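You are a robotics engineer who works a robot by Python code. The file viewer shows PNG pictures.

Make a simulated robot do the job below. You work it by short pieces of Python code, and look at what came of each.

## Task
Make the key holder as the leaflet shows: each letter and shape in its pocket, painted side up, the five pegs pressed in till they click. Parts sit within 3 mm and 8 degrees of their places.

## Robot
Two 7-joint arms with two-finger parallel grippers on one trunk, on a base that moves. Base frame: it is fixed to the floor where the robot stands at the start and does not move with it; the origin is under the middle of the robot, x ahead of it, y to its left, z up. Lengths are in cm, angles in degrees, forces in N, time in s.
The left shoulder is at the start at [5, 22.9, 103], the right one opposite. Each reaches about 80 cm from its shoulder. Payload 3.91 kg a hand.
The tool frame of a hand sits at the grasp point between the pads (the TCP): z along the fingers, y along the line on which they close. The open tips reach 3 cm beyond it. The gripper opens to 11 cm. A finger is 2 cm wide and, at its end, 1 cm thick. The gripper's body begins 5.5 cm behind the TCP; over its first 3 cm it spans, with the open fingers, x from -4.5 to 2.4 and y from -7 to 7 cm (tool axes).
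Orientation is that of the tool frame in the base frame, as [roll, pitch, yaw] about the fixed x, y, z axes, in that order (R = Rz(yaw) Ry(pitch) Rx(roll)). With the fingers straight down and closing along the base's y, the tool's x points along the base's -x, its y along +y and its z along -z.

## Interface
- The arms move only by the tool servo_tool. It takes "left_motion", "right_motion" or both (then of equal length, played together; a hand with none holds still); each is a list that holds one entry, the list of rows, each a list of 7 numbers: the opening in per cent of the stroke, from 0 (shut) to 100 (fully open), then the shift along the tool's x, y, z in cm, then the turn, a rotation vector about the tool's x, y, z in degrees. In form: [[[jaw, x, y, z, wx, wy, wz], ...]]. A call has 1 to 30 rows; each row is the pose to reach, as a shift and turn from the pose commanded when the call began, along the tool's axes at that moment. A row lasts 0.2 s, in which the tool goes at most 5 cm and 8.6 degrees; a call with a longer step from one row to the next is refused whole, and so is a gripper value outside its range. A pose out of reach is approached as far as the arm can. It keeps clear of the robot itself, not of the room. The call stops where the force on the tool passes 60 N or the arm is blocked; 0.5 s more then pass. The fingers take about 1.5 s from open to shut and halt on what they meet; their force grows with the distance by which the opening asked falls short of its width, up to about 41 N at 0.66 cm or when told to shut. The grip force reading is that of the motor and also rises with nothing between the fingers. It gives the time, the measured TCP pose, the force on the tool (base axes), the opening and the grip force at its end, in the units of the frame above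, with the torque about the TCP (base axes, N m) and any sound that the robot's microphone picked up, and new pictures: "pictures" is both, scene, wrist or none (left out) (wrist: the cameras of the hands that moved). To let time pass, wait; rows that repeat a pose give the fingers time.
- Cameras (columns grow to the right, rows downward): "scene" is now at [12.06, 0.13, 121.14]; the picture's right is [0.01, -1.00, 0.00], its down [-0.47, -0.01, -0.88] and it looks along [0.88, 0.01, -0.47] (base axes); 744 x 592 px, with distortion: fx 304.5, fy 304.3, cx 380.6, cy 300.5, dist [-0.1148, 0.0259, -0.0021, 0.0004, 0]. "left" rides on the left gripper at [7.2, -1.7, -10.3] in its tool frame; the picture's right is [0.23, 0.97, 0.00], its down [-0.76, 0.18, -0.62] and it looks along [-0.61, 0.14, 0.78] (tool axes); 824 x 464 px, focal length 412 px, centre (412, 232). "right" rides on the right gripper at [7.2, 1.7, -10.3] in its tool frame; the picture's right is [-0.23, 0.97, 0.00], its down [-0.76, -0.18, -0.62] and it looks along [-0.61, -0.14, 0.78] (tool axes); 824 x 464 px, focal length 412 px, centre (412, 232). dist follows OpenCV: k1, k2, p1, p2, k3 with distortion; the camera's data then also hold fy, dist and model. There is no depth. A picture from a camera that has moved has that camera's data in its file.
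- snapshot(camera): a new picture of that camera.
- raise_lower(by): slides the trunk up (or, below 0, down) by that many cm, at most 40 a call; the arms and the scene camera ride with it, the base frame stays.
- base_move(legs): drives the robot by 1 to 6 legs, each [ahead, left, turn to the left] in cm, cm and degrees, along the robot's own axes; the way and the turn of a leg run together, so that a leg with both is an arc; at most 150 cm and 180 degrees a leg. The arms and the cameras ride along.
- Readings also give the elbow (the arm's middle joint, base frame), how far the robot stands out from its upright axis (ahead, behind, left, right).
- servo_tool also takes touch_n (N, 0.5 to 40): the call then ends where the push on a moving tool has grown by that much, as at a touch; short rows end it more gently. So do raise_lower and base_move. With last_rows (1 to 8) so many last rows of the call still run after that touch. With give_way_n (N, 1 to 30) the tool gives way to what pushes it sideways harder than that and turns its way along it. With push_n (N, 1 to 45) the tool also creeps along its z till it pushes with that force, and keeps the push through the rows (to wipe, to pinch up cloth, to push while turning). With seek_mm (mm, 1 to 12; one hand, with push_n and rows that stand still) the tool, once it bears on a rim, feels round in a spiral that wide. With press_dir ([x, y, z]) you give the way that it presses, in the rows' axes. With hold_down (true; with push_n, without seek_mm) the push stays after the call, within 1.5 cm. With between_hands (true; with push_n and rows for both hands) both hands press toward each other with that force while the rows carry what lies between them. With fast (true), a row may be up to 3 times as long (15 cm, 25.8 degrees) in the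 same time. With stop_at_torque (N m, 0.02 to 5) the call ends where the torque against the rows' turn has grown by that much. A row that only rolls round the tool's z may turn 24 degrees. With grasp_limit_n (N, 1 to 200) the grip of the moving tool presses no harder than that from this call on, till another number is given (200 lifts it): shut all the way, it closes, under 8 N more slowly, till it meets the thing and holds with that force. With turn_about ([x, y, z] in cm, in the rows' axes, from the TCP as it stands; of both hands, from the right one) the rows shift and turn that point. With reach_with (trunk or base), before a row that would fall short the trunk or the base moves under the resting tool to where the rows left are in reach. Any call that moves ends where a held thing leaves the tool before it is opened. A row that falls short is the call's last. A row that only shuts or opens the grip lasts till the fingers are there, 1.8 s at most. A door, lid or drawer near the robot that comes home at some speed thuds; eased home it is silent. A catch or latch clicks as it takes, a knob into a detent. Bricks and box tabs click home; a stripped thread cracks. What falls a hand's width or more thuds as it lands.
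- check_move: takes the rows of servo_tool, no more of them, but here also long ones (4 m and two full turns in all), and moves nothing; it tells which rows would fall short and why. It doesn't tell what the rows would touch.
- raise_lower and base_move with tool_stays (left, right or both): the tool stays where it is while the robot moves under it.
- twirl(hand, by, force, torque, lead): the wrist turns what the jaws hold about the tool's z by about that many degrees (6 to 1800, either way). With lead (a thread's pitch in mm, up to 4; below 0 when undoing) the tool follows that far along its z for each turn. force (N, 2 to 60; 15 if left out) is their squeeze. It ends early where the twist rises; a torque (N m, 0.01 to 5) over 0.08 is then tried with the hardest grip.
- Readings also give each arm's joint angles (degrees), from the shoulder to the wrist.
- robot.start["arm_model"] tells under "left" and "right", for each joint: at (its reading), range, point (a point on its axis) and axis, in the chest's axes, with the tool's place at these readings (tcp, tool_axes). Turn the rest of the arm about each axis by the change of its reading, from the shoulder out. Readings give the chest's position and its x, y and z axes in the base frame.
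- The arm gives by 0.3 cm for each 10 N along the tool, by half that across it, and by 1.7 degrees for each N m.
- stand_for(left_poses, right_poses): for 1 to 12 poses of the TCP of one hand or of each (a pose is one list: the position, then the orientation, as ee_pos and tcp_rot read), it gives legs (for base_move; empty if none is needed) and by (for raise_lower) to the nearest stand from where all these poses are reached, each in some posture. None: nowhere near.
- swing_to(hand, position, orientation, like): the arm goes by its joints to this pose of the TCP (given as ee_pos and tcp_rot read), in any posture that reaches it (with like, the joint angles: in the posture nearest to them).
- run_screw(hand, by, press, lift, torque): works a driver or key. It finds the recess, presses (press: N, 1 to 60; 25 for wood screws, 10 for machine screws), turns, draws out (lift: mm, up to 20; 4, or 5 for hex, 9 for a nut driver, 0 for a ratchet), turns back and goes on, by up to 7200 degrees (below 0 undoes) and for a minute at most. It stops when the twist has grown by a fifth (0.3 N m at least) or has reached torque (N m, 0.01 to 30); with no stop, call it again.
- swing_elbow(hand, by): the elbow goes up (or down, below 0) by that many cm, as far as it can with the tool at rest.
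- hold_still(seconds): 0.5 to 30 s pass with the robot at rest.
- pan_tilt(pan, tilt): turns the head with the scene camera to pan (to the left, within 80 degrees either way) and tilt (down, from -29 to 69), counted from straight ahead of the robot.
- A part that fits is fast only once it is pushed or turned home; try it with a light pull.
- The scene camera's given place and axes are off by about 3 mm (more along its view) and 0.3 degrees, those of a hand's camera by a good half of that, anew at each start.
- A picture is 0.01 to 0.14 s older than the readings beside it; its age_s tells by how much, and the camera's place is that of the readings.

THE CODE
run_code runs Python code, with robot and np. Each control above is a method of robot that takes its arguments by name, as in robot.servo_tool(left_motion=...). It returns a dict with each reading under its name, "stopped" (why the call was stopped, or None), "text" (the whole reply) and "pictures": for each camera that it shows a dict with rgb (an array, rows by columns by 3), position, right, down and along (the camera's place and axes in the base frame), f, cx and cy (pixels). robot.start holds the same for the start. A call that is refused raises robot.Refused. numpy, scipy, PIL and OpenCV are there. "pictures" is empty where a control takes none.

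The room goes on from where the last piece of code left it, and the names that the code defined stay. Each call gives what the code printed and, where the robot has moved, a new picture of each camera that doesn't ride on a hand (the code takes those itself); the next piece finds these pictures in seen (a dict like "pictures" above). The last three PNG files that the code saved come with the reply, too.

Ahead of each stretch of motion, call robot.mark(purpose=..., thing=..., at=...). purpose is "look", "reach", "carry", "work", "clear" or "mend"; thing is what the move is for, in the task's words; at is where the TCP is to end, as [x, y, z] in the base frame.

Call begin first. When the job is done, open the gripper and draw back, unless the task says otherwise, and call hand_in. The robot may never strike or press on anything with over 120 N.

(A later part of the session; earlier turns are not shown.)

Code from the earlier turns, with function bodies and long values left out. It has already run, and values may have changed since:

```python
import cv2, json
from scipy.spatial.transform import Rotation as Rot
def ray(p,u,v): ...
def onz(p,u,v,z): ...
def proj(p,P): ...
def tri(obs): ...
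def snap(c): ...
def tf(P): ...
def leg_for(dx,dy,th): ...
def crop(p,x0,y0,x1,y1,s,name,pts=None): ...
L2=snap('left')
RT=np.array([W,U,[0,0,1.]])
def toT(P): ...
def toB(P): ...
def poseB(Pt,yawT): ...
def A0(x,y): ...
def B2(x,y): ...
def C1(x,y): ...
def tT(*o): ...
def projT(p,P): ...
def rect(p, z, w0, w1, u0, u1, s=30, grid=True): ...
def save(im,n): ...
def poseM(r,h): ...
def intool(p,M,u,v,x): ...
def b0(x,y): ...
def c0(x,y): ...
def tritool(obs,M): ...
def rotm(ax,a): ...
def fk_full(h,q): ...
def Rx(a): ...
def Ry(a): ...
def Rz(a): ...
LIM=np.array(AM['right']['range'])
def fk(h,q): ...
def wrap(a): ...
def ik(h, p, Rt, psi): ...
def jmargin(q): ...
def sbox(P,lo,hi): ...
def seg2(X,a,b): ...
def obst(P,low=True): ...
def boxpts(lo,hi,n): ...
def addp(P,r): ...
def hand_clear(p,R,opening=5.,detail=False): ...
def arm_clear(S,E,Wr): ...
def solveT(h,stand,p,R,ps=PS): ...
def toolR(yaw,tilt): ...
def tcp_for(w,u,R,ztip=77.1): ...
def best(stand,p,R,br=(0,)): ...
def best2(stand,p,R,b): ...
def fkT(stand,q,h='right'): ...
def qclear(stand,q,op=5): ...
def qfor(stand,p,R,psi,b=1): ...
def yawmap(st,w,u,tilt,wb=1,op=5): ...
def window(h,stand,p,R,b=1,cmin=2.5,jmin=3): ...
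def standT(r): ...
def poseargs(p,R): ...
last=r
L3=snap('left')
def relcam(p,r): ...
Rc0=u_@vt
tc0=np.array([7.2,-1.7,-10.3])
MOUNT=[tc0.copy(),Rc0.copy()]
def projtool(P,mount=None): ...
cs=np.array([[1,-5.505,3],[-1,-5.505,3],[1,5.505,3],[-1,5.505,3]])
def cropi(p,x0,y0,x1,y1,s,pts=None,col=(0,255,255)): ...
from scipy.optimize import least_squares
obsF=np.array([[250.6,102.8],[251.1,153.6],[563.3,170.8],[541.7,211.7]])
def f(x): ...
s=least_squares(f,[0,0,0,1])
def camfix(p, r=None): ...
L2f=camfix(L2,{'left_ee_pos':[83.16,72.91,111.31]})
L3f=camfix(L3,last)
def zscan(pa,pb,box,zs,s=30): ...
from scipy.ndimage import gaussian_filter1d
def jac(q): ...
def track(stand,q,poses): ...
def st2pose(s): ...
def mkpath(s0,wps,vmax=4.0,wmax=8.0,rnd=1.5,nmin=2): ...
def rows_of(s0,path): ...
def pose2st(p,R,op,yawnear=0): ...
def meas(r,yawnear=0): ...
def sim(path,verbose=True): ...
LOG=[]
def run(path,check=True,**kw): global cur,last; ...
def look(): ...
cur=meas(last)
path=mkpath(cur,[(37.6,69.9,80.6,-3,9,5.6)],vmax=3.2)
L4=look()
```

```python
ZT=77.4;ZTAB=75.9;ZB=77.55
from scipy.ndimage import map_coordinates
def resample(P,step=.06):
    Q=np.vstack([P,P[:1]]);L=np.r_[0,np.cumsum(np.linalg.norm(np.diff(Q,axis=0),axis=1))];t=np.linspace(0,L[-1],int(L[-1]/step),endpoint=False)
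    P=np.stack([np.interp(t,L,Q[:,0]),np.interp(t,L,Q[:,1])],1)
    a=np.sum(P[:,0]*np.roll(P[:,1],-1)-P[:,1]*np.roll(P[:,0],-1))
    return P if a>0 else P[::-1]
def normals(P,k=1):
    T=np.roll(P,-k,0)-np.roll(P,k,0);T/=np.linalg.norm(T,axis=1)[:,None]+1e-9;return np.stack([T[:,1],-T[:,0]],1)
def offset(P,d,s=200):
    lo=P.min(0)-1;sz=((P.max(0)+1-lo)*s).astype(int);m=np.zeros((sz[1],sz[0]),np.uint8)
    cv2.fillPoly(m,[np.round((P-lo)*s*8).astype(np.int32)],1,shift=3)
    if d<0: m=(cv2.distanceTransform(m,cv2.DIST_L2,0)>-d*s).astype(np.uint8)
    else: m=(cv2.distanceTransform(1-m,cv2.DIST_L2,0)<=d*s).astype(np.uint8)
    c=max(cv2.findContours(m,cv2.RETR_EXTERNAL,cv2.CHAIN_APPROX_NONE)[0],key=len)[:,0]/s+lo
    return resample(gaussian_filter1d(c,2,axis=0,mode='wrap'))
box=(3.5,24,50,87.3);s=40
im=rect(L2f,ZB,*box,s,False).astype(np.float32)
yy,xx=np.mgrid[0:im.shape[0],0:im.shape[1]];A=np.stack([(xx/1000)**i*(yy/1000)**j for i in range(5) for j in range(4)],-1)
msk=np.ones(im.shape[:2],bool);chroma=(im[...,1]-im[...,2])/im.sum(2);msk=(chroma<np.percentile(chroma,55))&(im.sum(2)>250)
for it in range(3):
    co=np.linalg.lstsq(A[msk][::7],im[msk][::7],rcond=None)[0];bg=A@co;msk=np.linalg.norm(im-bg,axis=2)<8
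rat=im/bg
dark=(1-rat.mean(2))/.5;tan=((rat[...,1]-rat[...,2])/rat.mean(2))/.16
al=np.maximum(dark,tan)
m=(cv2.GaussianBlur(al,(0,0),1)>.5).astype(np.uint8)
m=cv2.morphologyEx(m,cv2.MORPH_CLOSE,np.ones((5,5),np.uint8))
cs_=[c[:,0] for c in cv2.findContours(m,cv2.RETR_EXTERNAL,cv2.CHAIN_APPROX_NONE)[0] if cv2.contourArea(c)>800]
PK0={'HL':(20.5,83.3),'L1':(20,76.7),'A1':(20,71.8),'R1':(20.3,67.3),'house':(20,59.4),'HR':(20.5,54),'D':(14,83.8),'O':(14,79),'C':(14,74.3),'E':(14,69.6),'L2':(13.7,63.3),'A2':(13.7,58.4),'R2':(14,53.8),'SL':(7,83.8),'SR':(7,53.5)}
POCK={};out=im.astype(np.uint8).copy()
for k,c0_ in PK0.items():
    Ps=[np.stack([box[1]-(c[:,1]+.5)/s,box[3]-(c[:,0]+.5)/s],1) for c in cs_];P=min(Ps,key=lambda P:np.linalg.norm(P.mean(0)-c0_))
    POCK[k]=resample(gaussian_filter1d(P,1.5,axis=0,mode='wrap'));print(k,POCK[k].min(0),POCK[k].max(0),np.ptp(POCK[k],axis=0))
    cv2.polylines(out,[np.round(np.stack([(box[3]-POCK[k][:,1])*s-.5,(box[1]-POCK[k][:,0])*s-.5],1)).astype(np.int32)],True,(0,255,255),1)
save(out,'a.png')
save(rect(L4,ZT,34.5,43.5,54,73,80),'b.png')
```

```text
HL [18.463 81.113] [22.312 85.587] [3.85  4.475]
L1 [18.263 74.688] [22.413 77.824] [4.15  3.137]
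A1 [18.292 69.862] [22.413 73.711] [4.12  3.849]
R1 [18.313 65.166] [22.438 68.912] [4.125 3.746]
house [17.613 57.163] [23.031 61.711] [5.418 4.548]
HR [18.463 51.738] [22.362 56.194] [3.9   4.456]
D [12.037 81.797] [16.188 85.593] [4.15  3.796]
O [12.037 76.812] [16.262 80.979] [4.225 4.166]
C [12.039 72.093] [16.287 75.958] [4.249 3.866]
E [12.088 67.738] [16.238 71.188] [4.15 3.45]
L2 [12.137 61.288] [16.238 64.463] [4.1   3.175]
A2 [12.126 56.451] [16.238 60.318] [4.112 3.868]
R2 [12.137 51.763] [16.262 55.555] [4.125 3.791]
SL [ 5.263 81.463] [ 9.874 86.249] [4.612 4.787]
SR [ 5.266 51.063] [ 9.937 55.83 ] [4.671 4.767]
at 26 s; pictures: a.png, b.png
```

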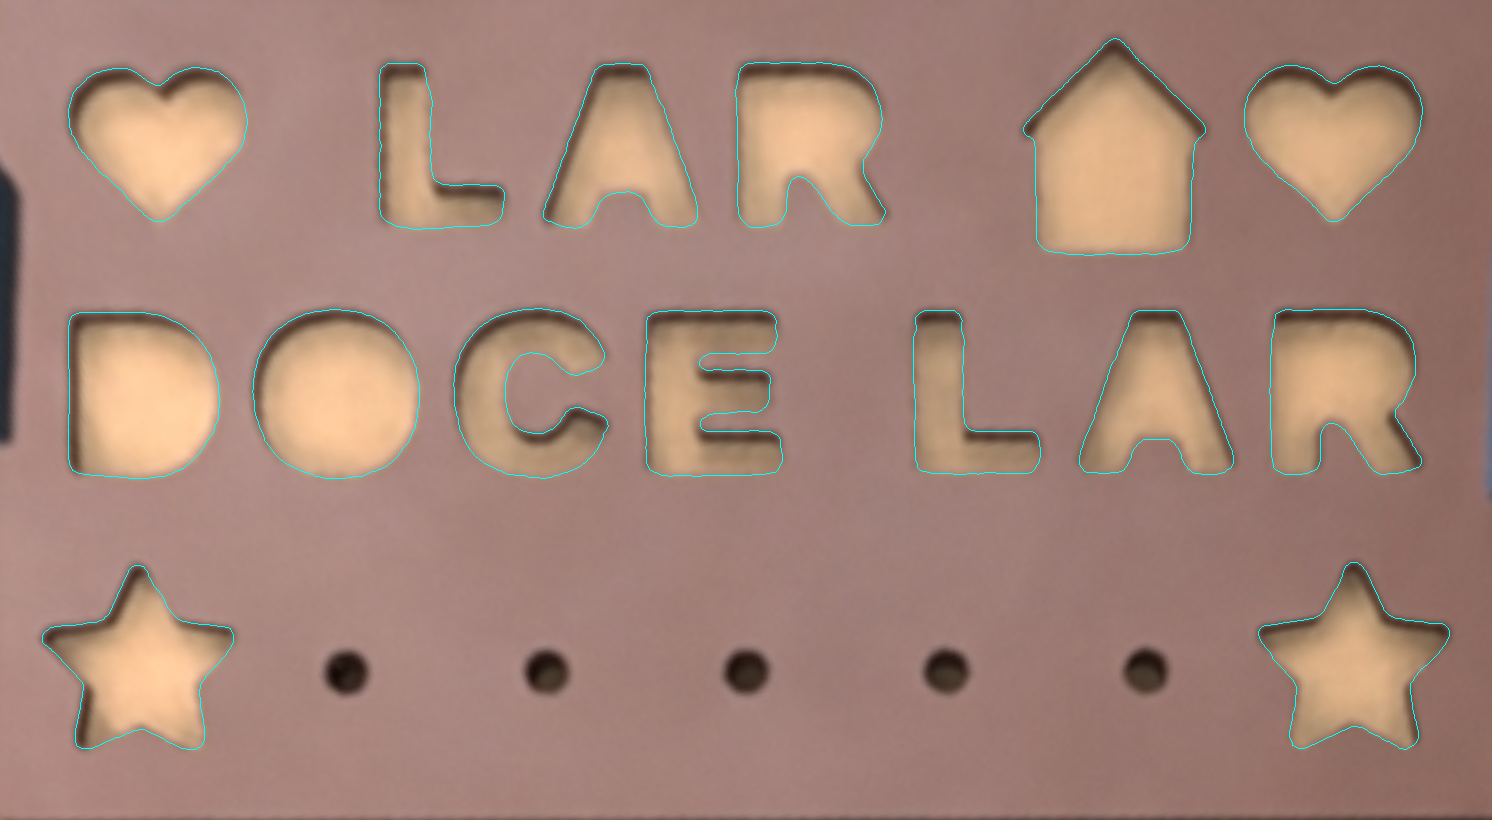

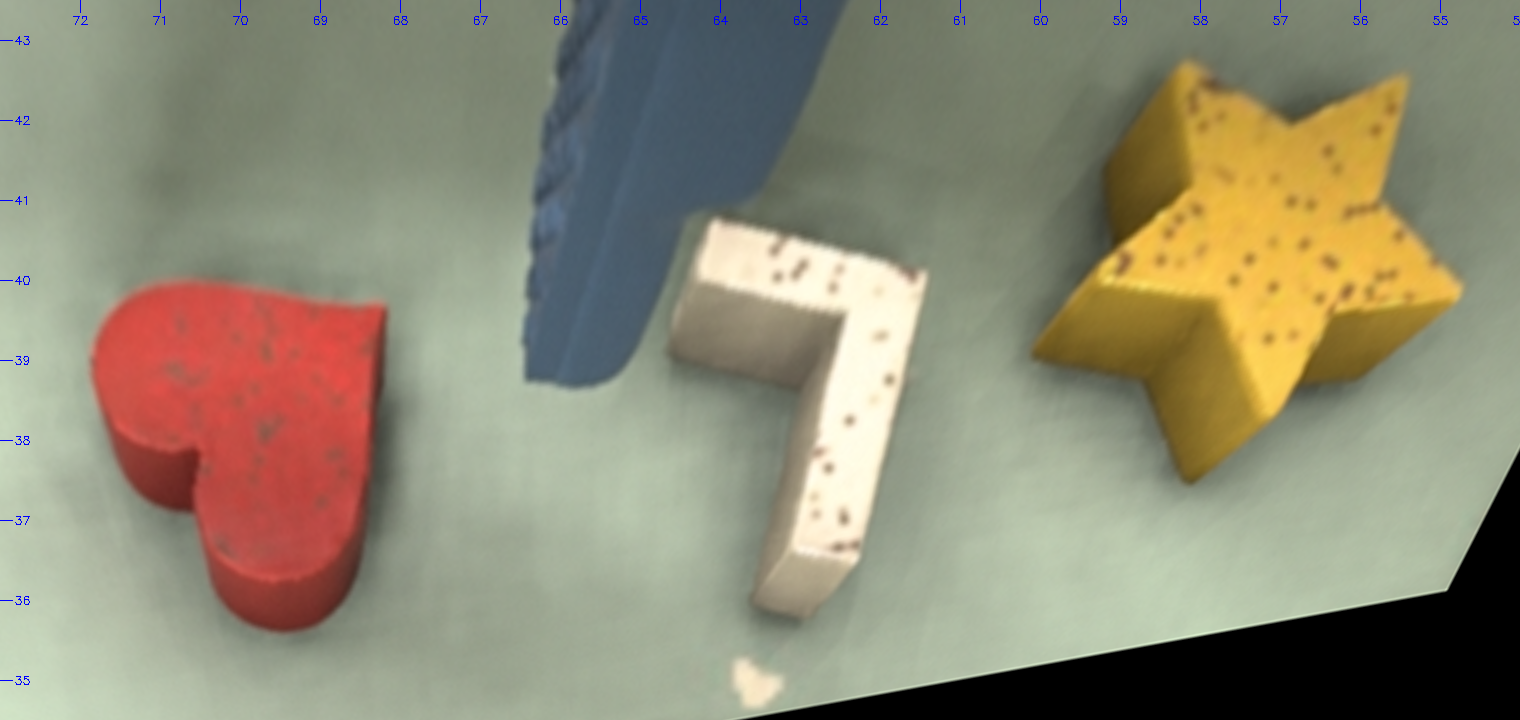

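```python
CEN={k:(P.min(0)+P.max(0))/2 for k,P in POCK.items()}
SHAPE={k:offset(P-CEN[k],-.2) for k,P in POCK.items()}
def R2d(a):
    a=np.radians(a);return np.array([[np.cos(a),-np.sin(a)],[np.sin(a),np.cos(a)]])
def place2(P,x): return P@R2d(x[2]).T+np.array(x[:2])
def finger_mask(p,op):
    m=np.zeros((464,824),np.uint8)
    for sg in (1,-1):
        for lo,hi in (([-1.02,op/2-.03,.6],[1.02,op/2+1.05,3.03]),([-1.05,op/2-.03,-5],[1.05,op/2+1.55,1.0])):
            B=boxpts(lo,hi,[2,2,2])*[1,sg,1];cv2.fillConvexPoly(m,cv2.convexHull(np.round(projtool(B)).astype(np.int32)),1)
    cv2.fillPoly(m,[np.array([[0,250],[80,234],[725,338],[824,440],[824,464],[0,464]])],1)
    m[:3]=1;m[:,:3]=1;m[:,-3:]=1
    return m
def fit_part(p,key,x0,z,op=None,rng=(.9,16),name='a.png',ctop=None,extra=None,show=True):
    P=SHAPE[key];N=normals(P,2);s=60;h=4.2;box=(x0[0]-h,x0[0]+h,x0[1]-h,x0[1]+h)
    im=rect(p,z,*box,s,False);op=last['left_grip_width'] if op is None else op
    fm=finger_mask(p,op);q=dict(p);q['rgb']=(1-fm).astype(np.float32);vis=rect(q,z,*box,s,False)>.9
    blue=(im[...,2].astype(int)>im[...,0]*1.2+3)&(im[...,2].astype(int)>im[...,1]*1.05)
    if key!='house': vis=~cv2.dilate(((blue&~cv2.erode(vis.astype(np.uint8),np.ones((25,25),np.uint8)).astype(bool))|(im.sum(2)==0)).astype(np.uint8),np.ones((7,7),np.uint8)).astype(bool)
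    med=cv2.medianBlur(im,9).astype(np.float32)
    def px(X): return np.stack([(box[1]-X[...,0])*s-.5,(box[3]-X[...,1])*s-.5])
    def samp(I,X): return map_coordinates(I,px(X),order=1,mode='nearest')
    def samp3(X): return np.stack([samp(med[...,c],X) for c in range(3)],-1)
    visf=vis.astype(np.float32)
    Pin=P-.11*N;Pout=P+.11*N
    def score(x,st=2):
        a=place2(Pin[::st],x);b=place2(Pout[::st],x);A=samp3(a);B=samp3(b);v=(samp(visf,a)>.9)&(samp(visf,b)>.9)
        if v.sum()<10: return -1e3
        c=np.median(A[v],0) if ctop is None else np.array(ctop)
        if ctop is None and key[0] in 'LARDOCE' and (c[0]<c[1] or c.mean()<110): return -1e3
        f=lambda I:np.minimum(np.linalg.norm(I-c,axis=1),55)
        return ((f(B)-f(A))*v).sum()/len(v)
    best=[]
    for dw in np.arange(-rng[0],rng[0]+.01,.15):
        for du in np.arange(-rng[0],rng[0]+.01,.15):
            for da in np.arange(-rng[1],rng[1]+.01,4):
                x=(x0[0]+dw,x0[1]+du,x0[2]+da);best.append((score(x,5),x))
    best.sort(key=lambda t:-t[0])
    from scipy.optimize import minimize
    rs=[minimize(lambda x:-score(x,1),b[1],method='Nelder-Mead',options=dict(initial_simplex=np.array(b[1])+np.vstack([[0,0,0],np.diag([.08,.08,2])]),xatol=.005,fatol=.01)) for b in best[:4]]
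    x=min(rs,key=lambda r:r.fun).x;sc=score(x,1)
    # sub-pixel edge refinement
    sm=cv2.GaussianBlur(cv2.medianBlur(im,5).astype(np.float32),(0,0),1.2);ts=np.arange(-.14,.141,.01)
    for it in range(3):
        X=place2(P,x);Nn=N@R2d(x[2]).T;G=X[:,None]+ts[None,:,None]*Nn[:,None]
        I=np.stack([samp(sm[...,c],G) for c in range(3)],-1);v=(samp(visf,G)>.9).all(1);c=np.median(I[v,0],0)
        g=np.gradient(np.linalg.norm(I-c,axis=2),axis=1);i=g.argmax(1);gm=g.max(1);ok=v&(gm>1.2)&(i>0)&(i<len(ts)-1)
        d=ts[i];r_=X-x[:2];J=np.c_[Nn,np.radians(1)*(r_[:,0]*Nn[:,1]-r_[:,1]*Nn[:,0]),np.ones(len(X))]
        wt=np.sqrt(np.minimum(gm,4))*ok;dx=np.zeros(4)
        for _ in range(6):
            ww=wt/np.sqrt(1+((d-J@dx)/.035)**2);dx=np.linalg.lstsq(np.vstack([J*ww[:,None],np.diag([.5,.5,.02,2])]),np.r_[d*ww,0,0,0,0],rcond=None)[0]
        x=x+dx[:3]
    res=(d-J@dx)[ok]
    print(key,'fit',x.round(2),'score %.1f used %.2f mad %.3f grow %.3f'%(sc,ok.mean(),np.median(abs(res)),dx[3]))
    out=cv2.resize(im,None,fx=1.5,fy=1.5,interpolation=cv2.INTER_CUBIC)
    for X,o_ in zip(place2(P,x)[::2],ok[::2]):
        a=(px(X)+.5)*1.5-.5;cv2.circle(out,(int(round(a[1])),int(round(a[0]))),1,(0,255,255) if o_ else (255,0,255),-1)
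    if name: save(out,name)
    return x,out
o=[]
for k,x0 in [('HR',(38.3,69.8,132)),('L2',(38.5,63,166)),('SL',(40.5,57,180))]:
    x,im=fit_part(L4,k,x0,ZT,name=None);o.append(im)
    if k=='HR': xh=x
save(np.hstack(o),'a.png')
```

```text
HR fit [ 38.5   69.65 127.72] score 42.3 used 0.98 mad 0.021 grow 0.010
L2 fit [ 38.6   63.2  166.01] score 39.6 used 0.99 mad 0.024 grow 0.042
SL fit [ 40.42  56.93 176.79] score 22.6 used 0.93 mad 0.029 grow 0.028
at 26 s; pictures: none, as the robot has not moved
```

View /workdir/runs/start0/a.png

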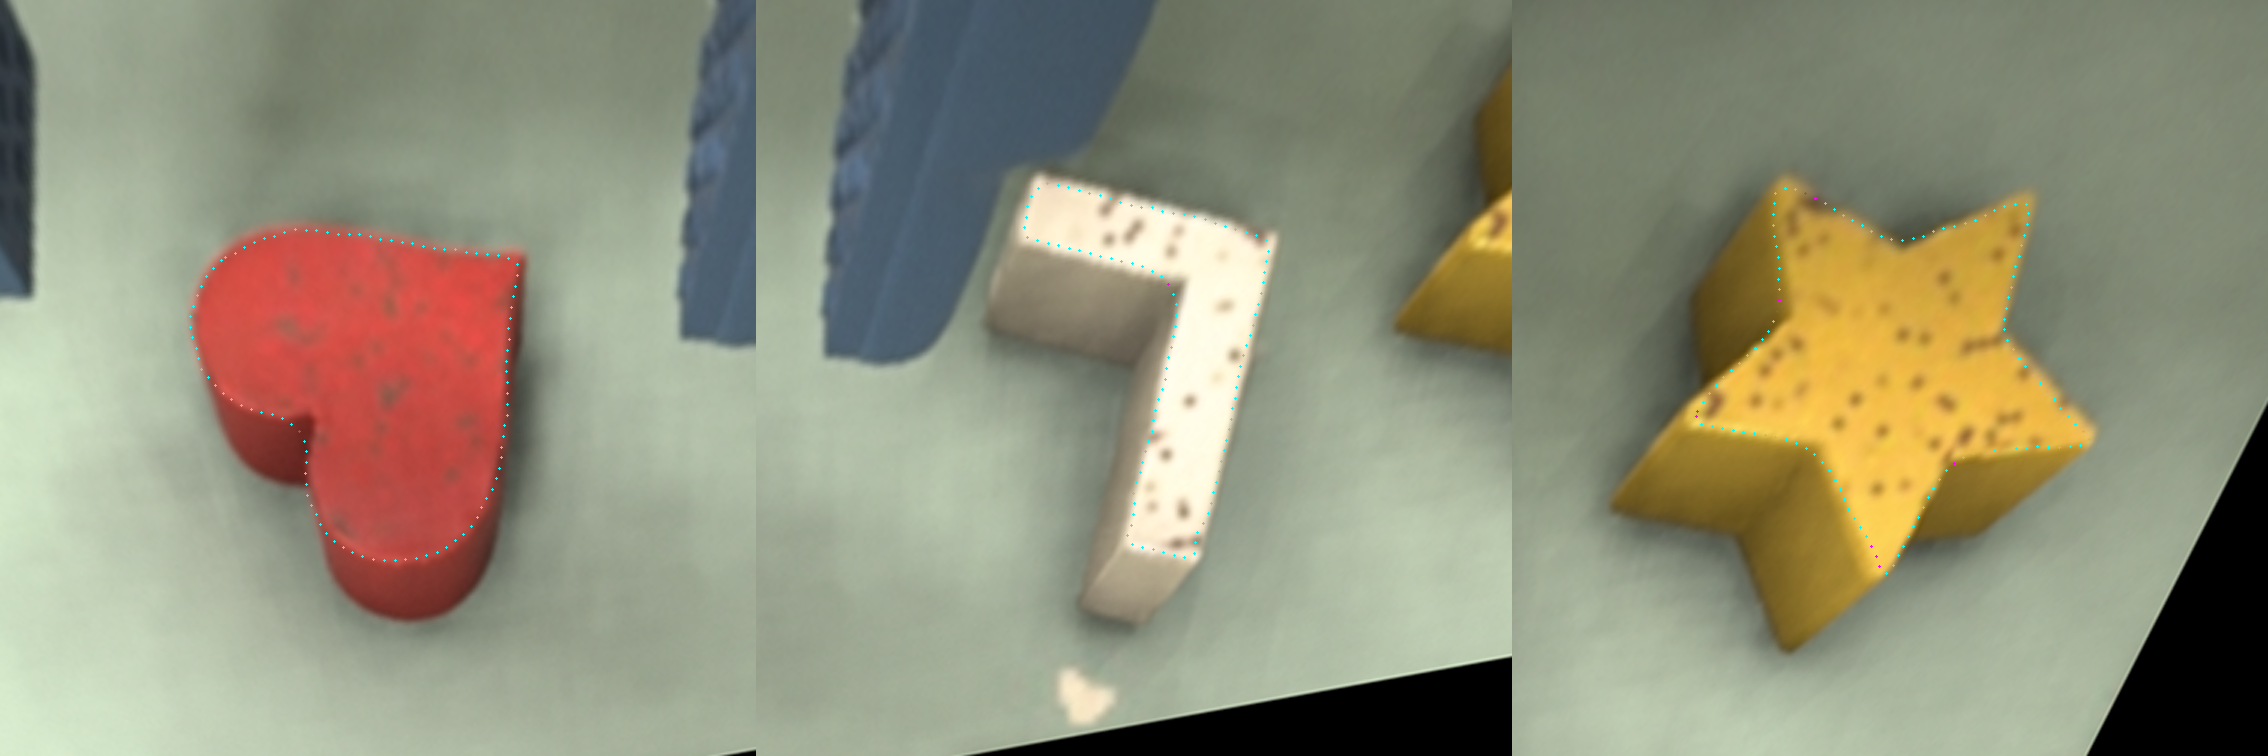

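```python
def gwidth(key,g,xo,half=.93):
    Q=resample(SHAPE[key],.02)@R2d(g);m=abs(Q[:,0]-xo)<half;b=Q[m,1];A=Q[m]
    return b.max()-b.min(),(b.max()+b.min())/2,A[b>b.max()-.025,0],A[b<b.min()+.025,0]
def gscan(key,gs,xos):
    for xo in xos:
        print('xo',xo,' '.join('%d:%.2f'%(g,gwidth(key,g,xo)[0]) for g in gs))
gscan('HR',range(-145,-122,2),[-.3,0,.3,.6])
print(gwidth('HR',-134,.2))
CUR=[None,None]
def rows_of(s0,path):
    p0,R0=CUR;rows=[];prev=np.zeros(3)
    for s in path:
        p,R=st2pose(s);rv=Rot.from_matrix(R0.T@R).as_rotvec(degrees=True);n=np.linalg.norm(rv)
        if n>1:
            alt=rv*(n-360)/n
            if np.linalg.norm(alt-prev)<np.linalg.norm(rv-prev): rv=alt
        prev=rv;rows.append([float(np.clip(s[5]/11*100,0,100))]+[round(float(x),4) for x in np.r_[R0.T@(p-p0),rv]])
    return rows
def fuse(r,target,pic,gain=.6):
    global cur
    q=camfix(pic,r);pm=q['tcp'];u_,_,vt=np.linalg.svd(q['Rt']+RT@poseM(r,'left')[:3,:3]);Rm=u_@vt
    if target is None: p=pm
    else:
        pt=st2pose(target)[0];p=pt+gain*(pm-pt) if np.linalg.norm(pm-pt)<.45 else pm
    CUR[0]=p;CUR[1]=Rm;return pm,Rm
def mkpic(pic):
    q=dict(pic);p,R=CUR;q['position']=toB(p+R@MOUNT[0]);q['right'],q['down'],q['along']=(RT.T@R@MOUNT[1]).T;q['tcp']=p.copy();q['Rt']=R.copy();return q
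PICS=[]
def run(path,check=True,**kw):
    global cur,last,PIC
    rows=rows_of(cur,path)
    if check:
        c=robot.check_move(left_motion=[rows])
        if 'fall short' in c['text']: raise RuntimeError(c['text'])
    r=robot.servo_tool(left_motion=[rows],**kw);last=r;pic=snap('left');tg=np.array(path[-1])
    if r['stopped']: print('STOPPED:',r['stopped'])
    pm,Rm=fuse(r,None if r['stopped'] else tg,pic);cur=pose2st(CUR[0],CUR[1],tg[5],tg[3]);PIC=mkpic(pic);PICS.append((PIC,r))
    extra=[l for l in r['text'].split('\n') if not l.startswith(('clock','left_','right_','trunk','robot x','stands out','chest','head pan'))]
    print('t %.1f'%r['clock'],'at',cur[:5].round(2),'d',(pose2st(pm,Rm,0,tg[3])-tg)[:5].round(2),'open',r['left_grip_width'],'grip',r['left_grasp_force'],'F',(RT@r['left_ft_force']).round(1),'q',np.round(r['left_joint angles']).astype(int).tolist(),'elb',toT(r['left_elbow']).round(1),extra or '')
    return r
tg=cur.copy();pic=snap('left');fuse(last,tg,pic,.8);cur=pose2st(CUR[0],CUR[1],5.6,tg[3]);PIC=mkpic(pic);print(cur)
xh,_=fit_part(PIC,'HR',xh,ZT,name=None,rng=(.15,4))
```

```text
xo -0.3 -145:3.79 -143:3.76 -141:3.73 -139:3.70 -137:3.67 -135:3.63 -133:3.61 -131:3.58 -129:3.57 -127:3.58 -125:3.60 -123:3.62
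xo 0 -145:3.79 -143:3.76 -141:3.73 -139:3.70 -137:3.67 -135:3.63 -133:3.61 -131:3.59 -129:3.62 -127:3.64 -125:3.66 -123:3.68
xo 0.3 -145:3.76 -143:3.73 -141:3.70 -139:3.67 -137:3.65 -135:3.63 -133:3.61 -131:3.60 -129:3.63 -127:3.65 -125:3.66 -123:3.68
xo 0.6 -145:3.70 -143:3.69 -141:3.68 -139:3.67 -137:3.65 -135:3.62 -133:3.59 -131:3.60 -129:3.63 -127:3.65 -125:3.66 -123:3.68
(np.float64(3.621883040792316), np.float64(0.4613241272714814), array([0.371, 0.351, 0.332, 0.312, 0.292, 0.272, 0.252, 0.232, 0.213, 0.193, 0.173, 0.153, 0.133, 0.114, 0.094]), array([-0.724, -0.704, -0.684, -0.664, -0.645, -0.625, -0.605, -0.585, -0.565, -0.545, -0.526, -0.506, -0.486, -0.466, -0.446, -0.426, -0.406, -0.386, -0.366,
       -0.346, -0.327, -0.307, -0.287, -0.267, -0.248]))
[37.718 69.736 80.681 -3.276  8.784  5.6  ]
HR fit [ 38.46  69.69 127.76] score 42.7 used 0.98 mad 0.022 grow 0.007
at 26 s; pictures: none, as the robot has not moved
```

```python
HELD={}
def grasp_state(key,x,g,xo,tilt,op,zt=None,near=None):
    wd,bc,_,_=gwidth(key,g,xo);yaw=x[2]+g;yaw=(cur[3] if near is None else near)+wrap(yaw-(cur[3] if near is None else near))
    c=np.array(x[:2])+R2d(yaw)@[xo,bc];zt=ZTAB+.65+np.sin(np.radians(abs(tilt))) if zt is None else zt
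    return np.array([c[0],c[1],zt,yaw,tilt,wd+op]),wd
def shut(path,n=1):
    s=np.array(path[-1]);s[5]=0;return np.vstack([path]+[s]*n)
def grip(key,x,g,xo,tilt,op=1.2,force=20,via=None,**kw):
    s,wd=grasp_state(key,x,g,xo,tilt,op);print('target',s.round(2),'width %.2f'%wd)
    v=s.copy();v[2]=ZT+1.0;v[:2]-=R2d(s[3])@[np.tan(np.radians(tilt))*.5,0]
    path=mkpath(cur,[v,s],vmax=1.6,rnd=.3);ac,hc,e,_=sim(path);assert ac>1 and hc>.4 and e<.2
    run(shut(path),grasp_limit_n=force,**kw)
    HELD.clear();HELD.update(key=key,g=g,xo=xo,tilt=tilt,width=wd)
    c=np.array(cur[:2])-R2d(cur[3])@[xo,gwidth(key,g,xo)[1]]
    x2,im=fit_part(PIC,key,(c[0],c[1],cur[3]-g),ZT,rng=(.3,8),name=None);set_held(x2,ZT);return im
def set_held(x,z):
    M=np.eye(4);M[:3,:3]=Rz(x[2]);M[:3,3]=[x[0],x[1],z];T=np.eye(4);T[:3,:3]=CUR[1];T[:3,3]=CUR[0];HELD['M']=np.linalg.inv(T)@M
def held_now():
    T=np.eye(4);T[:3,:3]=CUR[1];T[:3,3]=CUR[0];M=T@HELD['M'];return np.array([M[0,3],M[1,3],np.degrees(np.arctan2(M[1,0],M[0,0]))]),M[2,3]
def raw(s=1.5,p=None): return cv2.resize((p or PIC)['rgb'][:340,120:720],None,fx=s,fy=s,interpolation=cv2.INTER_CUBIC)
def side(*ims):
    h=max(i.shape[0] for i in ims);return np.hstack([np.pad(i,((0,h-i.shape[0]),(0,0),(0,0))) for i in ims])
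im=grip('HR',xh,-131,-.15,9,op=1.6)
save(side(raw(1.35),im),'a.png')
```

```text
target [38.34 70.16 76.71 -3.24  9.    5.18] width 3.58
rows 5 arm clear 8.2@4 hand clear 3.1@2 sill err 0.00 jm 1 q [ 155.  116. -146.   37.   73.  -68.  -23.] elbow [  8.   59.5 106.4]
t 28.9 at [38.37 70.21 76.63 -2.87  9.06] d [ 0.05  0.08 -0.12  0.37  0.06] open 3.48 grip 20.0 F [ 0.2 -0.1  0.8] q [157, 116, -146, 36, 74, -67, -23] elb [  8.4  59.3 106.8] ["left joints allow a turn about the tool's z of: [150.0, -200.0]"]
HR fit [ 38.48  69.72 128.5 ] score 20.7 used 0.73 mad 0.028 grow 0.018
at 29 s; pictures: scene, a.png
```

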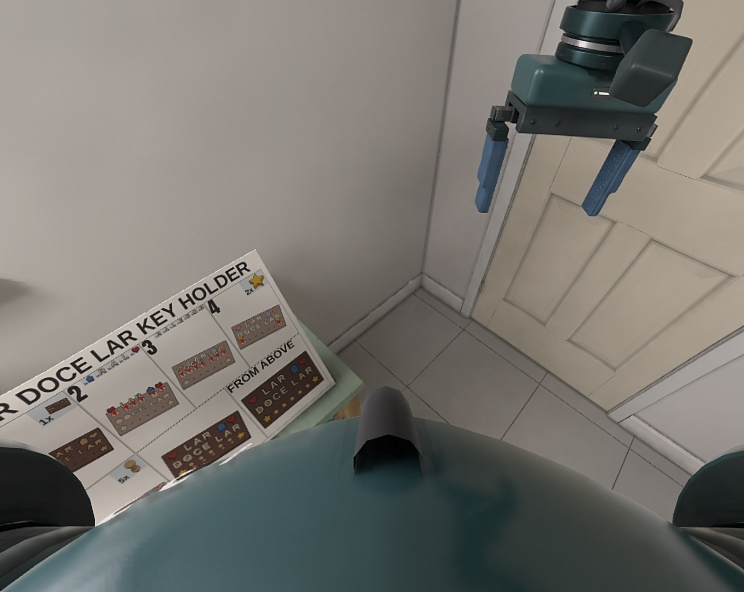

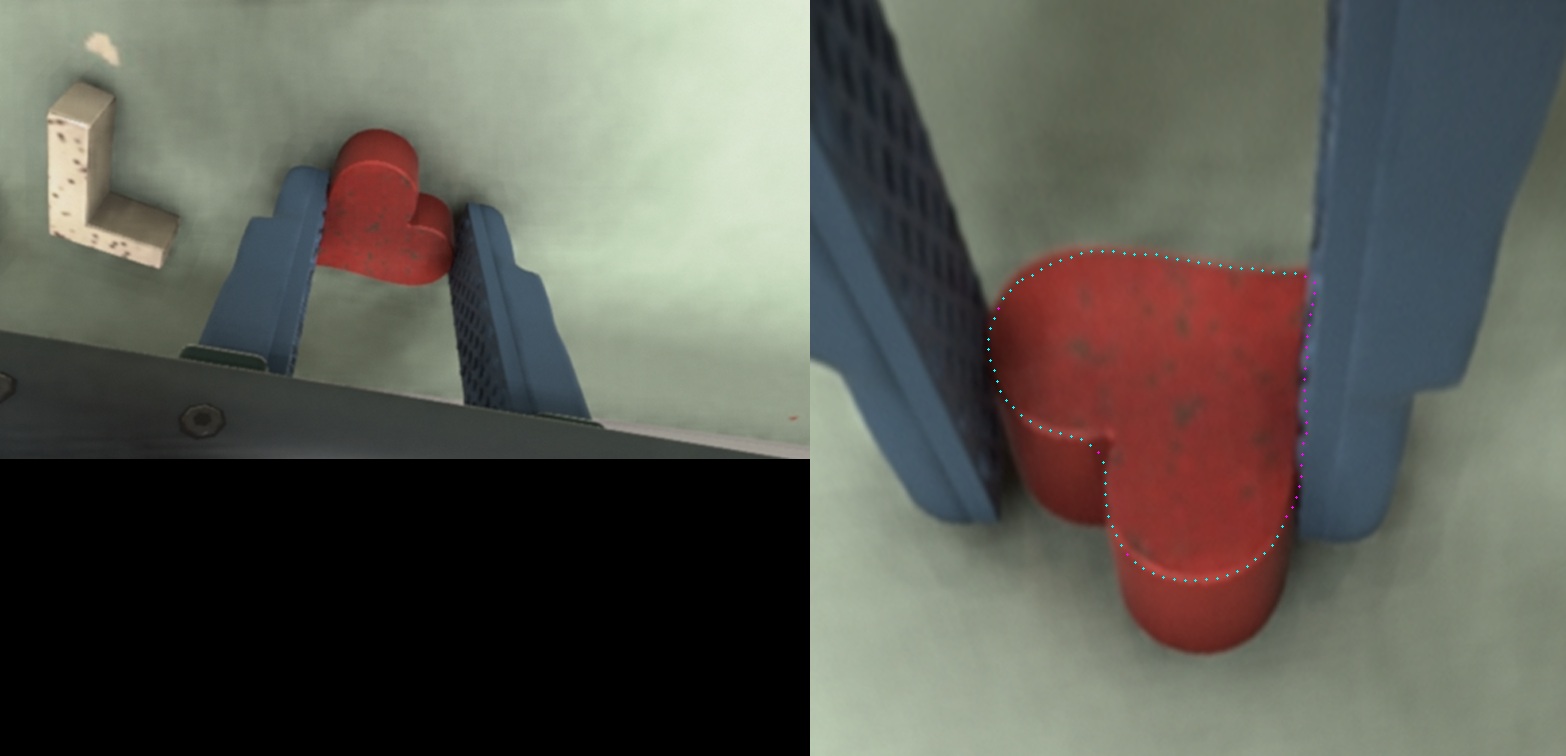

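```python
def state_for_part(x,ztop,near):
    # tool state that puts the held part's top face at pose x, height ztop, level
    M=np.eye(4);M[:3,:3]=Rz(x[2]);M[:3,3]=[x[0],x[1],ztop];T=M@np.linalg.inv(HELD['M']);return pose2st(T[:3,3],T[:3,:3],0,near)
BOARD=np.array([0,0,0,ZB]);BC=np.array([14,68.7])
def boardxf(P,b): return (np.atleast_2d(P)-BC)@R2d(b[2]).T+BC+b[:2]
def pocket_pose(k,b=None):
    b=BOARD if b is None else b;return np.r_[boardxf(CEN[k],b)[0],b[2]]
h=state_for_part(pocket_pose('HR'),ZB+1.6+1.5,-131);print(h)
up=cur.copy();up[2]=81.0;up[0]-=.8;up[5]=0;up[3]-=3
mid=h.copy();mid[2]=81.8;mid[:2]=h[:2]+(up[:2]-h[:2])*.12;mid[3]=h[3]+8
cur[5]=0
path=mkpath(cur,[up,mid,h]);ac,hc,e,Q=sim(path);print(Q[::3].round(0));assert ac>2 and hc>1.5 and e<.2
robot.mark(purpose='carry',thing='heart',at=[float(x) for x in toB(st2pose(h)[0])])
run(path)
save(raw(2),'a.png');save(rect(PIC,ZB,8,26,48,72,50),'b.png')
```

```text
[  20.865   53.747   79.884 -131.373    9.062    0.   ]
rows 19 arm clear 6.6@18 hand clear 3.3@0 sill err 0.02 jm 6 q [ 116.  132. -127.  102.   78.  -80. -111.] elbow [ -4.5  65.7 108.9]
[[ 150.  116. -141.   41.   74.  -69.  -22.]
 [ 134.  121. -126.   59.   76.  -75.  -34.]
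 [ 129.  125. -123.   69.   77.  -77.  -52.]
 [ 125.  128. -122.   78.   79.  -80.  -70.]
 [ 121.  130. -122.   86.   80.  -81.  -86.]
 [ 118.  131. -122.   94.   80.  -83. -102.]
 [ 116.  132. -127.  102.   78.  -80. -111.]]
t 33.1 at [  20.81   53.78   79.87 -131.57    9.05] d [-0.1   0.06 -0.03 -0.19 -0.02] open 3.48 grip 19.6 F [0. 0. 0.] q [116, 132, -127, 102, 78, -80, -111] elb [ -4.6  65.9 108.1] ["left joints allow a turn about the tool's z of: [60.0, -290.0]"]
at 33 s; pictures: scene, a.png, b.png
```

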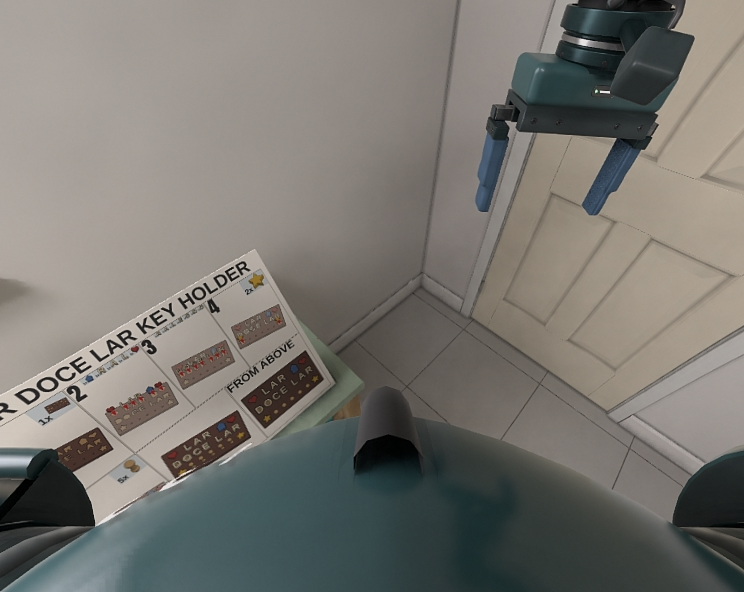

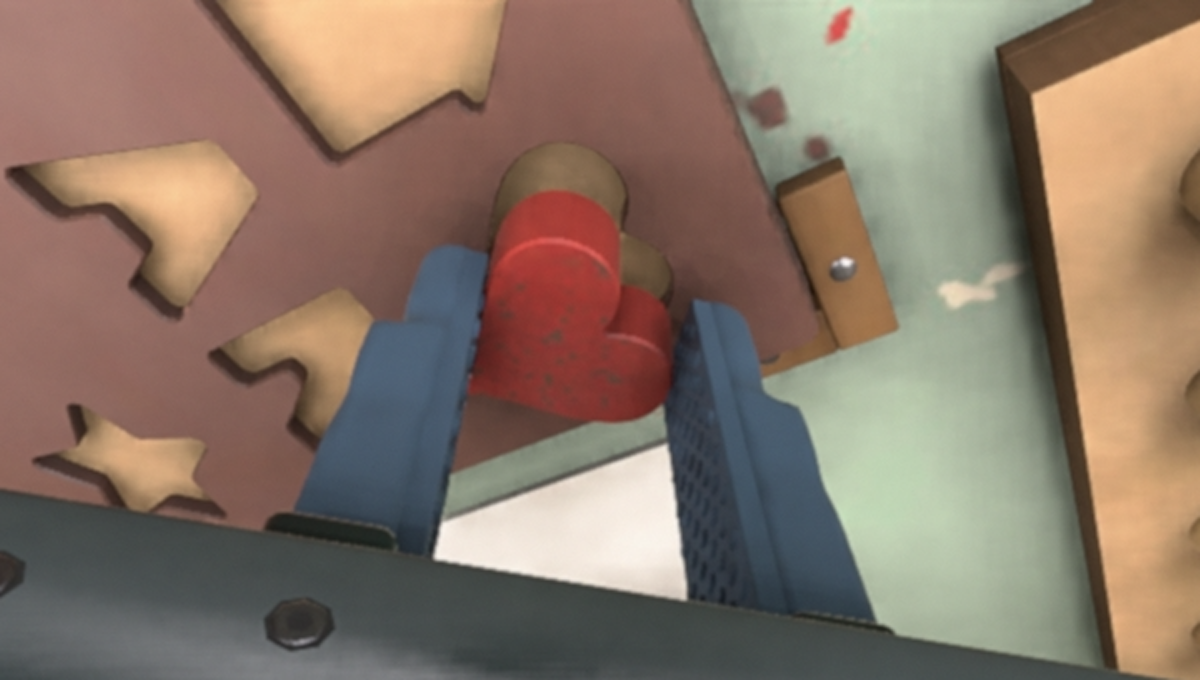

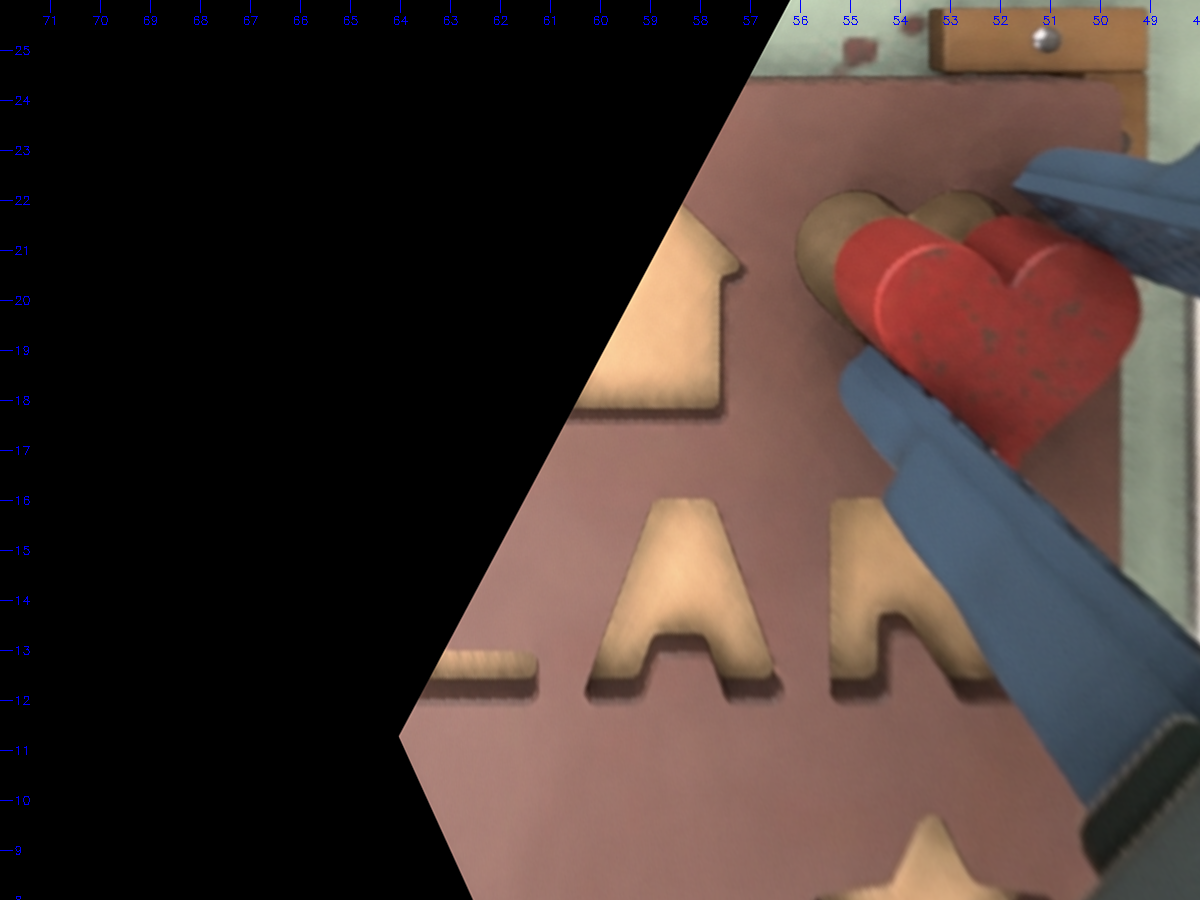

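```python
PLACED={}
def prism_mask(m,p,key,x,z0,z1,grow=.15):
    P=place2(SHAPE[key]+grow*normals(SHAPE[key],2),x)
    for z in np.linspace(z0,z1,12):
        q=projT(p,np.c_[P,np.full(len(P),z)]);
        if np.abs(q).max()<4000: cv2.fillPoly(m,[np.round(q).astype(np.int32)],1)
HOLES=[np.array([7.2,u]) for u in (78.65,73.65,68.65,63.65,58.65)]
def circ(c,r): t=np.linspace(0,2*np.pi,50,endpoint=False);return np.c_[c[0]+r*np.cos(t),c[1]+r*np.sin(t)]
def fit_board(p,b0=None,op=None,zsig=.1,rng=.45,view=None,mask_extra=None,holes=False):
    b=np.array(BOARD if b0 is None else b0,float);op=last['left_grip_width'] if op is None else op
    m=finger_mask(p,op)
    if HELD.get('key'): x,z=held_now();prism_mask(m,p,HELD['key'],x,z-1.5,z,.12)
    for k in PLACED: prism_mask(m,p,k,pocket_pose(k),ZB,ZB+1.1,.4)
    if mask_extra is not None: m=m|mask_extra
    m=cv2.dilate(m,np.ones((5,5),np.uint8))
    PP=[POCK[k] for k in POCK if k not in PLACED]+([circ(c,.55) for c in HOLES] if holes else [])
    X0=np.vstack([P[::2] for P in PP]);N0=np.vstack([normals(P,2)[::2] for P in PP])
    cam=toT(p['position']);al=RT@p['along'];keep=((np.c_[X0,np.full(len(X0),ZB)]-cam)@al>5)&(np.linalg.norm(X0-cam[:2],axis=1)<24);X0=X0[keep];N0=N0[keep]
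    img=cv2.GaussianBlur(p['rgb'].astype(np.float32),(0,0),.7)
    def samp(G,z,I):
        q=projT(p,np.c_[G.reshape(-1,2),np.full(G.size//2,z)])
        if I.ndim==2: return map_coordinates(I,[q[:,1],q[:,0]],order=0,cval=1).reshape(G.shape[:-1])
        return np.stack([map_coordinates(I[...,c],[q[:,1],q[:,0]],order=1,mode='nearest') for c in range(3)],-1).reshape(G.shape[:-1]+(3,))
    v=(samp(boardxf(X0,b)[:,None]+np.array([-.3,0,.3])[None,:,None]*N0[:,None],b[3],m)==0).all(1);X0=X0[v];N0=N0[v]
    def mauve(I): return (I[...,0]>I[...,1]*1.12)&(I[...,1]-I[...,2]<.11*I[...,1]+3)&(I.mean(-1)>55)
    best=(-1,None)
    for dw in np.arange(-rng,rng+.01,.075):
        for du in np.arange(-rng,rng+.01,.075):
            bb=b+[dw,du,0,0];X=boardxf(X0,bb);A=samp(X-.1*N0,b[3],img);B=samp(X+.05*N0,b[3],img);sc=(np.minimum(np.linalg.norm(A-B,axis=1),45)*mauve(B)).mean()
            if sc>best[0]: best=(sc,bb)
    b=best[1];gr=-.03
    for it in range(5):
        hw=.2 if it<2 else .12;ts=np.arange(-hw,hw+.001,.01)
        X=boardxf(X0,b)+gr*N0;G=X[:,None]+ts[None,:,None]*N0[:,None];I=samp(G,b[3],img);c=I[:,-2:].mean(1)
        D=np.linalg.norm(I-c[:,None],axis=2);g=-np.gradient(D,axis=1);i=g.argmax(1);gm=g.max(1);ok=(gm>1.5)&(i>0)&(i<len(ts)-1)&mauve(c)&(samp(G,b[3],m)==0).all(1)
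        d=ts[i];r_=X-BC;J=np.c_[N0,np.radians(1)*(r_[:,0]*N0[:,1]-r_[:,1]*N0[:,0]),((X-cam[:2])*N0).sum(1)/(cam[2]-b[3]),np.ones(len(X))]
        dx=np.zeros(5);wt=ok/.1
        for _ in range(8):
            ww=wt/np.sqrt(1+((d-J@dx)/.03)**2);pr=np.diag([.1,.1,1/.25,1/zsig,1/.05]);p0=np.array([0,0,(BOARD[2]-b[2])/.25,(ZB-b[3])/zsig,(-.03-gr)/.05])
            dx=np.linalg.lstsq(np.vstack([J*ww[:,None],pr]),np.r_[d*ww,p0],rcond=None)[0]
        b=b+dx[:4];gr+=dx[4]
    print('board',b.round(3),'grow %.3f n %d of %d mad %.3f'%(gr,ok.sum(),len(ok),np.median(abs((d-J@dx)[ok]))))
    s=1.5;out=cv2.resize(p['rgb'][:340,60:764],None,fx=s,fy=s,interpolation=cv2.INTER_CUBIC)
    q=projT(p,np.c_[X,np.full(len(X),b[3])])
    for a,o_ in zip(q,ok): cv2.circle(out,(int(round((a[0]-60+.5)*s-.5)),int(round((a[1]+.5)*s-.5))),1,(0,255,255) if o_ else (255,0,255),-1)
    return b,out
def assess(key,**kw):
    x,z=held_now();x2,im=fit_part(PIC,HELD['key'],x,z,rng=(.3,8),name=None);print('moved in hand',(x2-x).round(2));set_held(x2,z)
    b,ov=fit_board(PIC,**kw);t=pocket_pose(key,b);print('to go',np.r_[t[:2]-x2[:2],wrap(t[2]-x2[2])].round(2),'bottom above board %.2f'%(z-1.5-b[3]))
    save(side(ov,cv2.resize(im,(510,510),interpolation=cv2.INTER_AREA)),'a.png');return b
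b=assess('HR',zsig=.3)
```

```text
HR fit [20.35 53.93 -0.75] score 13.3 used 0.65 mad 0.022 grow -0.007
moved in hand [-0.01 -0.07 -0.56]
board [-0.031 -0.014 -0.076 77.707] grow -0.051 n 360 of 428 mad 0.029
to go [0.01 0.01 0.68] bottom above board 1.42
at 33 s; pictures: a.png
```

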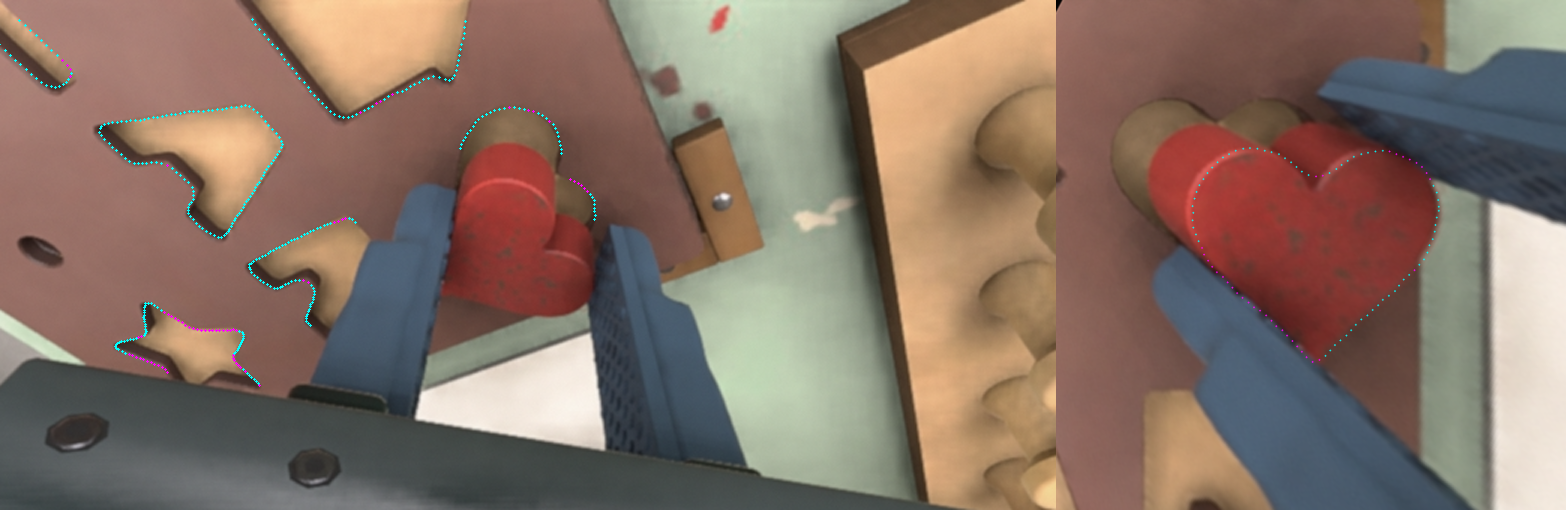

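```python
DEPTH=.47
def lower(key,b,adj=(0,0,0),extra=.2,touch=4):
    t=pocket_pose(key,b)+np.array(adj);a=state_for_part(t,b[3]+1.5+.75,cur[3]);e=state_for_part(t,b[3]+1.5-DEPTH-extra,cur[3])
    cur[5]=0;n=int(np.ceil((a[2]-e[2])/.3));p1=mkpath(cur,[a],vmax=.7,wmax=2)
    path=np.vstack([p1]+[a+(e-a)*(i+1)/n for i in range(n)]);ac,hc,er,_=sim(path,False);assert ac>1 and hc>.3 and er<.2,(ac,hc,er)
    r=run(path,touch_n=touch);x,z=held_now();print('bottom below the board top: %.2f'%(b[3]-(z-1.5)),'xy off',(x-t).round(2));return r
r=lower('HR',b,adj=(0,-.03,0))
b2=assess('HR',b0=b,zsig=.3)
```

```text
STOPPED: stopped in row 8 (left hand): the force on the tool changed by as much as was asked; the commanded pose now lies on the row's line, as far along as the tool got
t 35.4 at [  20.92   53.87   77.94 -130.94    8.95] d [ 0.09  0.11  0.16 -0.06 -0.09] open 3.48 grip 19.3 F [-0.3 -0.5  0.6] q [117, 132, -131, 100, 77, -78, -111] elb [ -4.2  65.6 108.5] ["left joints allow a turn about the tool's z of: [60.0, -290.0]", "stopped in row 8 (left hand): the force on the tool changed by as much as was asked; the commanded pose now lies on the row's line, as far along as the tool got"]
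bottom below the board top: 0.50 xy off [ 0.09  0.1  -0.06]
code36:50: RuntimeWarning: invalid value encountered in sqrt
  wt=np.sqrt(np.minimum(gm,4))*ok;dx=np.zeros(4)
Traceback (most recent call last):
  File "code41", line 9, in <module>
    b2=assess('HR',b0=b,zsig=.3)
  File "code40", line 49, in assess
    x,z=held_now();x2,im=fit_part(PIC,HELD['key'],x,z,rng=(.3,8),name=None);print('moved in hand',(x2-x).round(2));set_held(x2,z)
                         ~~~~~~~~^^^^^^^^^^^^^^^^^^^^^^^^^^^^^^^^^^^^^^^^^^
  File "code36", line 52, in fit_part
    ww=wt/np.sqrt(1+((d-J@dx)/.035)**2);dx=np.linalg.lstsq(np.vstack([J*ww[:,None],np.diag([.5,.5,.02,2])]),np.r_[d*ww,0,0,0,0],rcond=None)[0]
                                           ~~~~~~~~~~~~~~~^^^^^^^^^^^^^^^^^^^^^^^^^^^^^^^^^^^^^^^^^^^^^^^^^^^^^^^^^^^^^^^^^^^^^^^^^^^^^^^^^
numpy.linalg.LinAlgError: SVD did not converge in Linear Least Squares
at 35 s; pictures: scene
```

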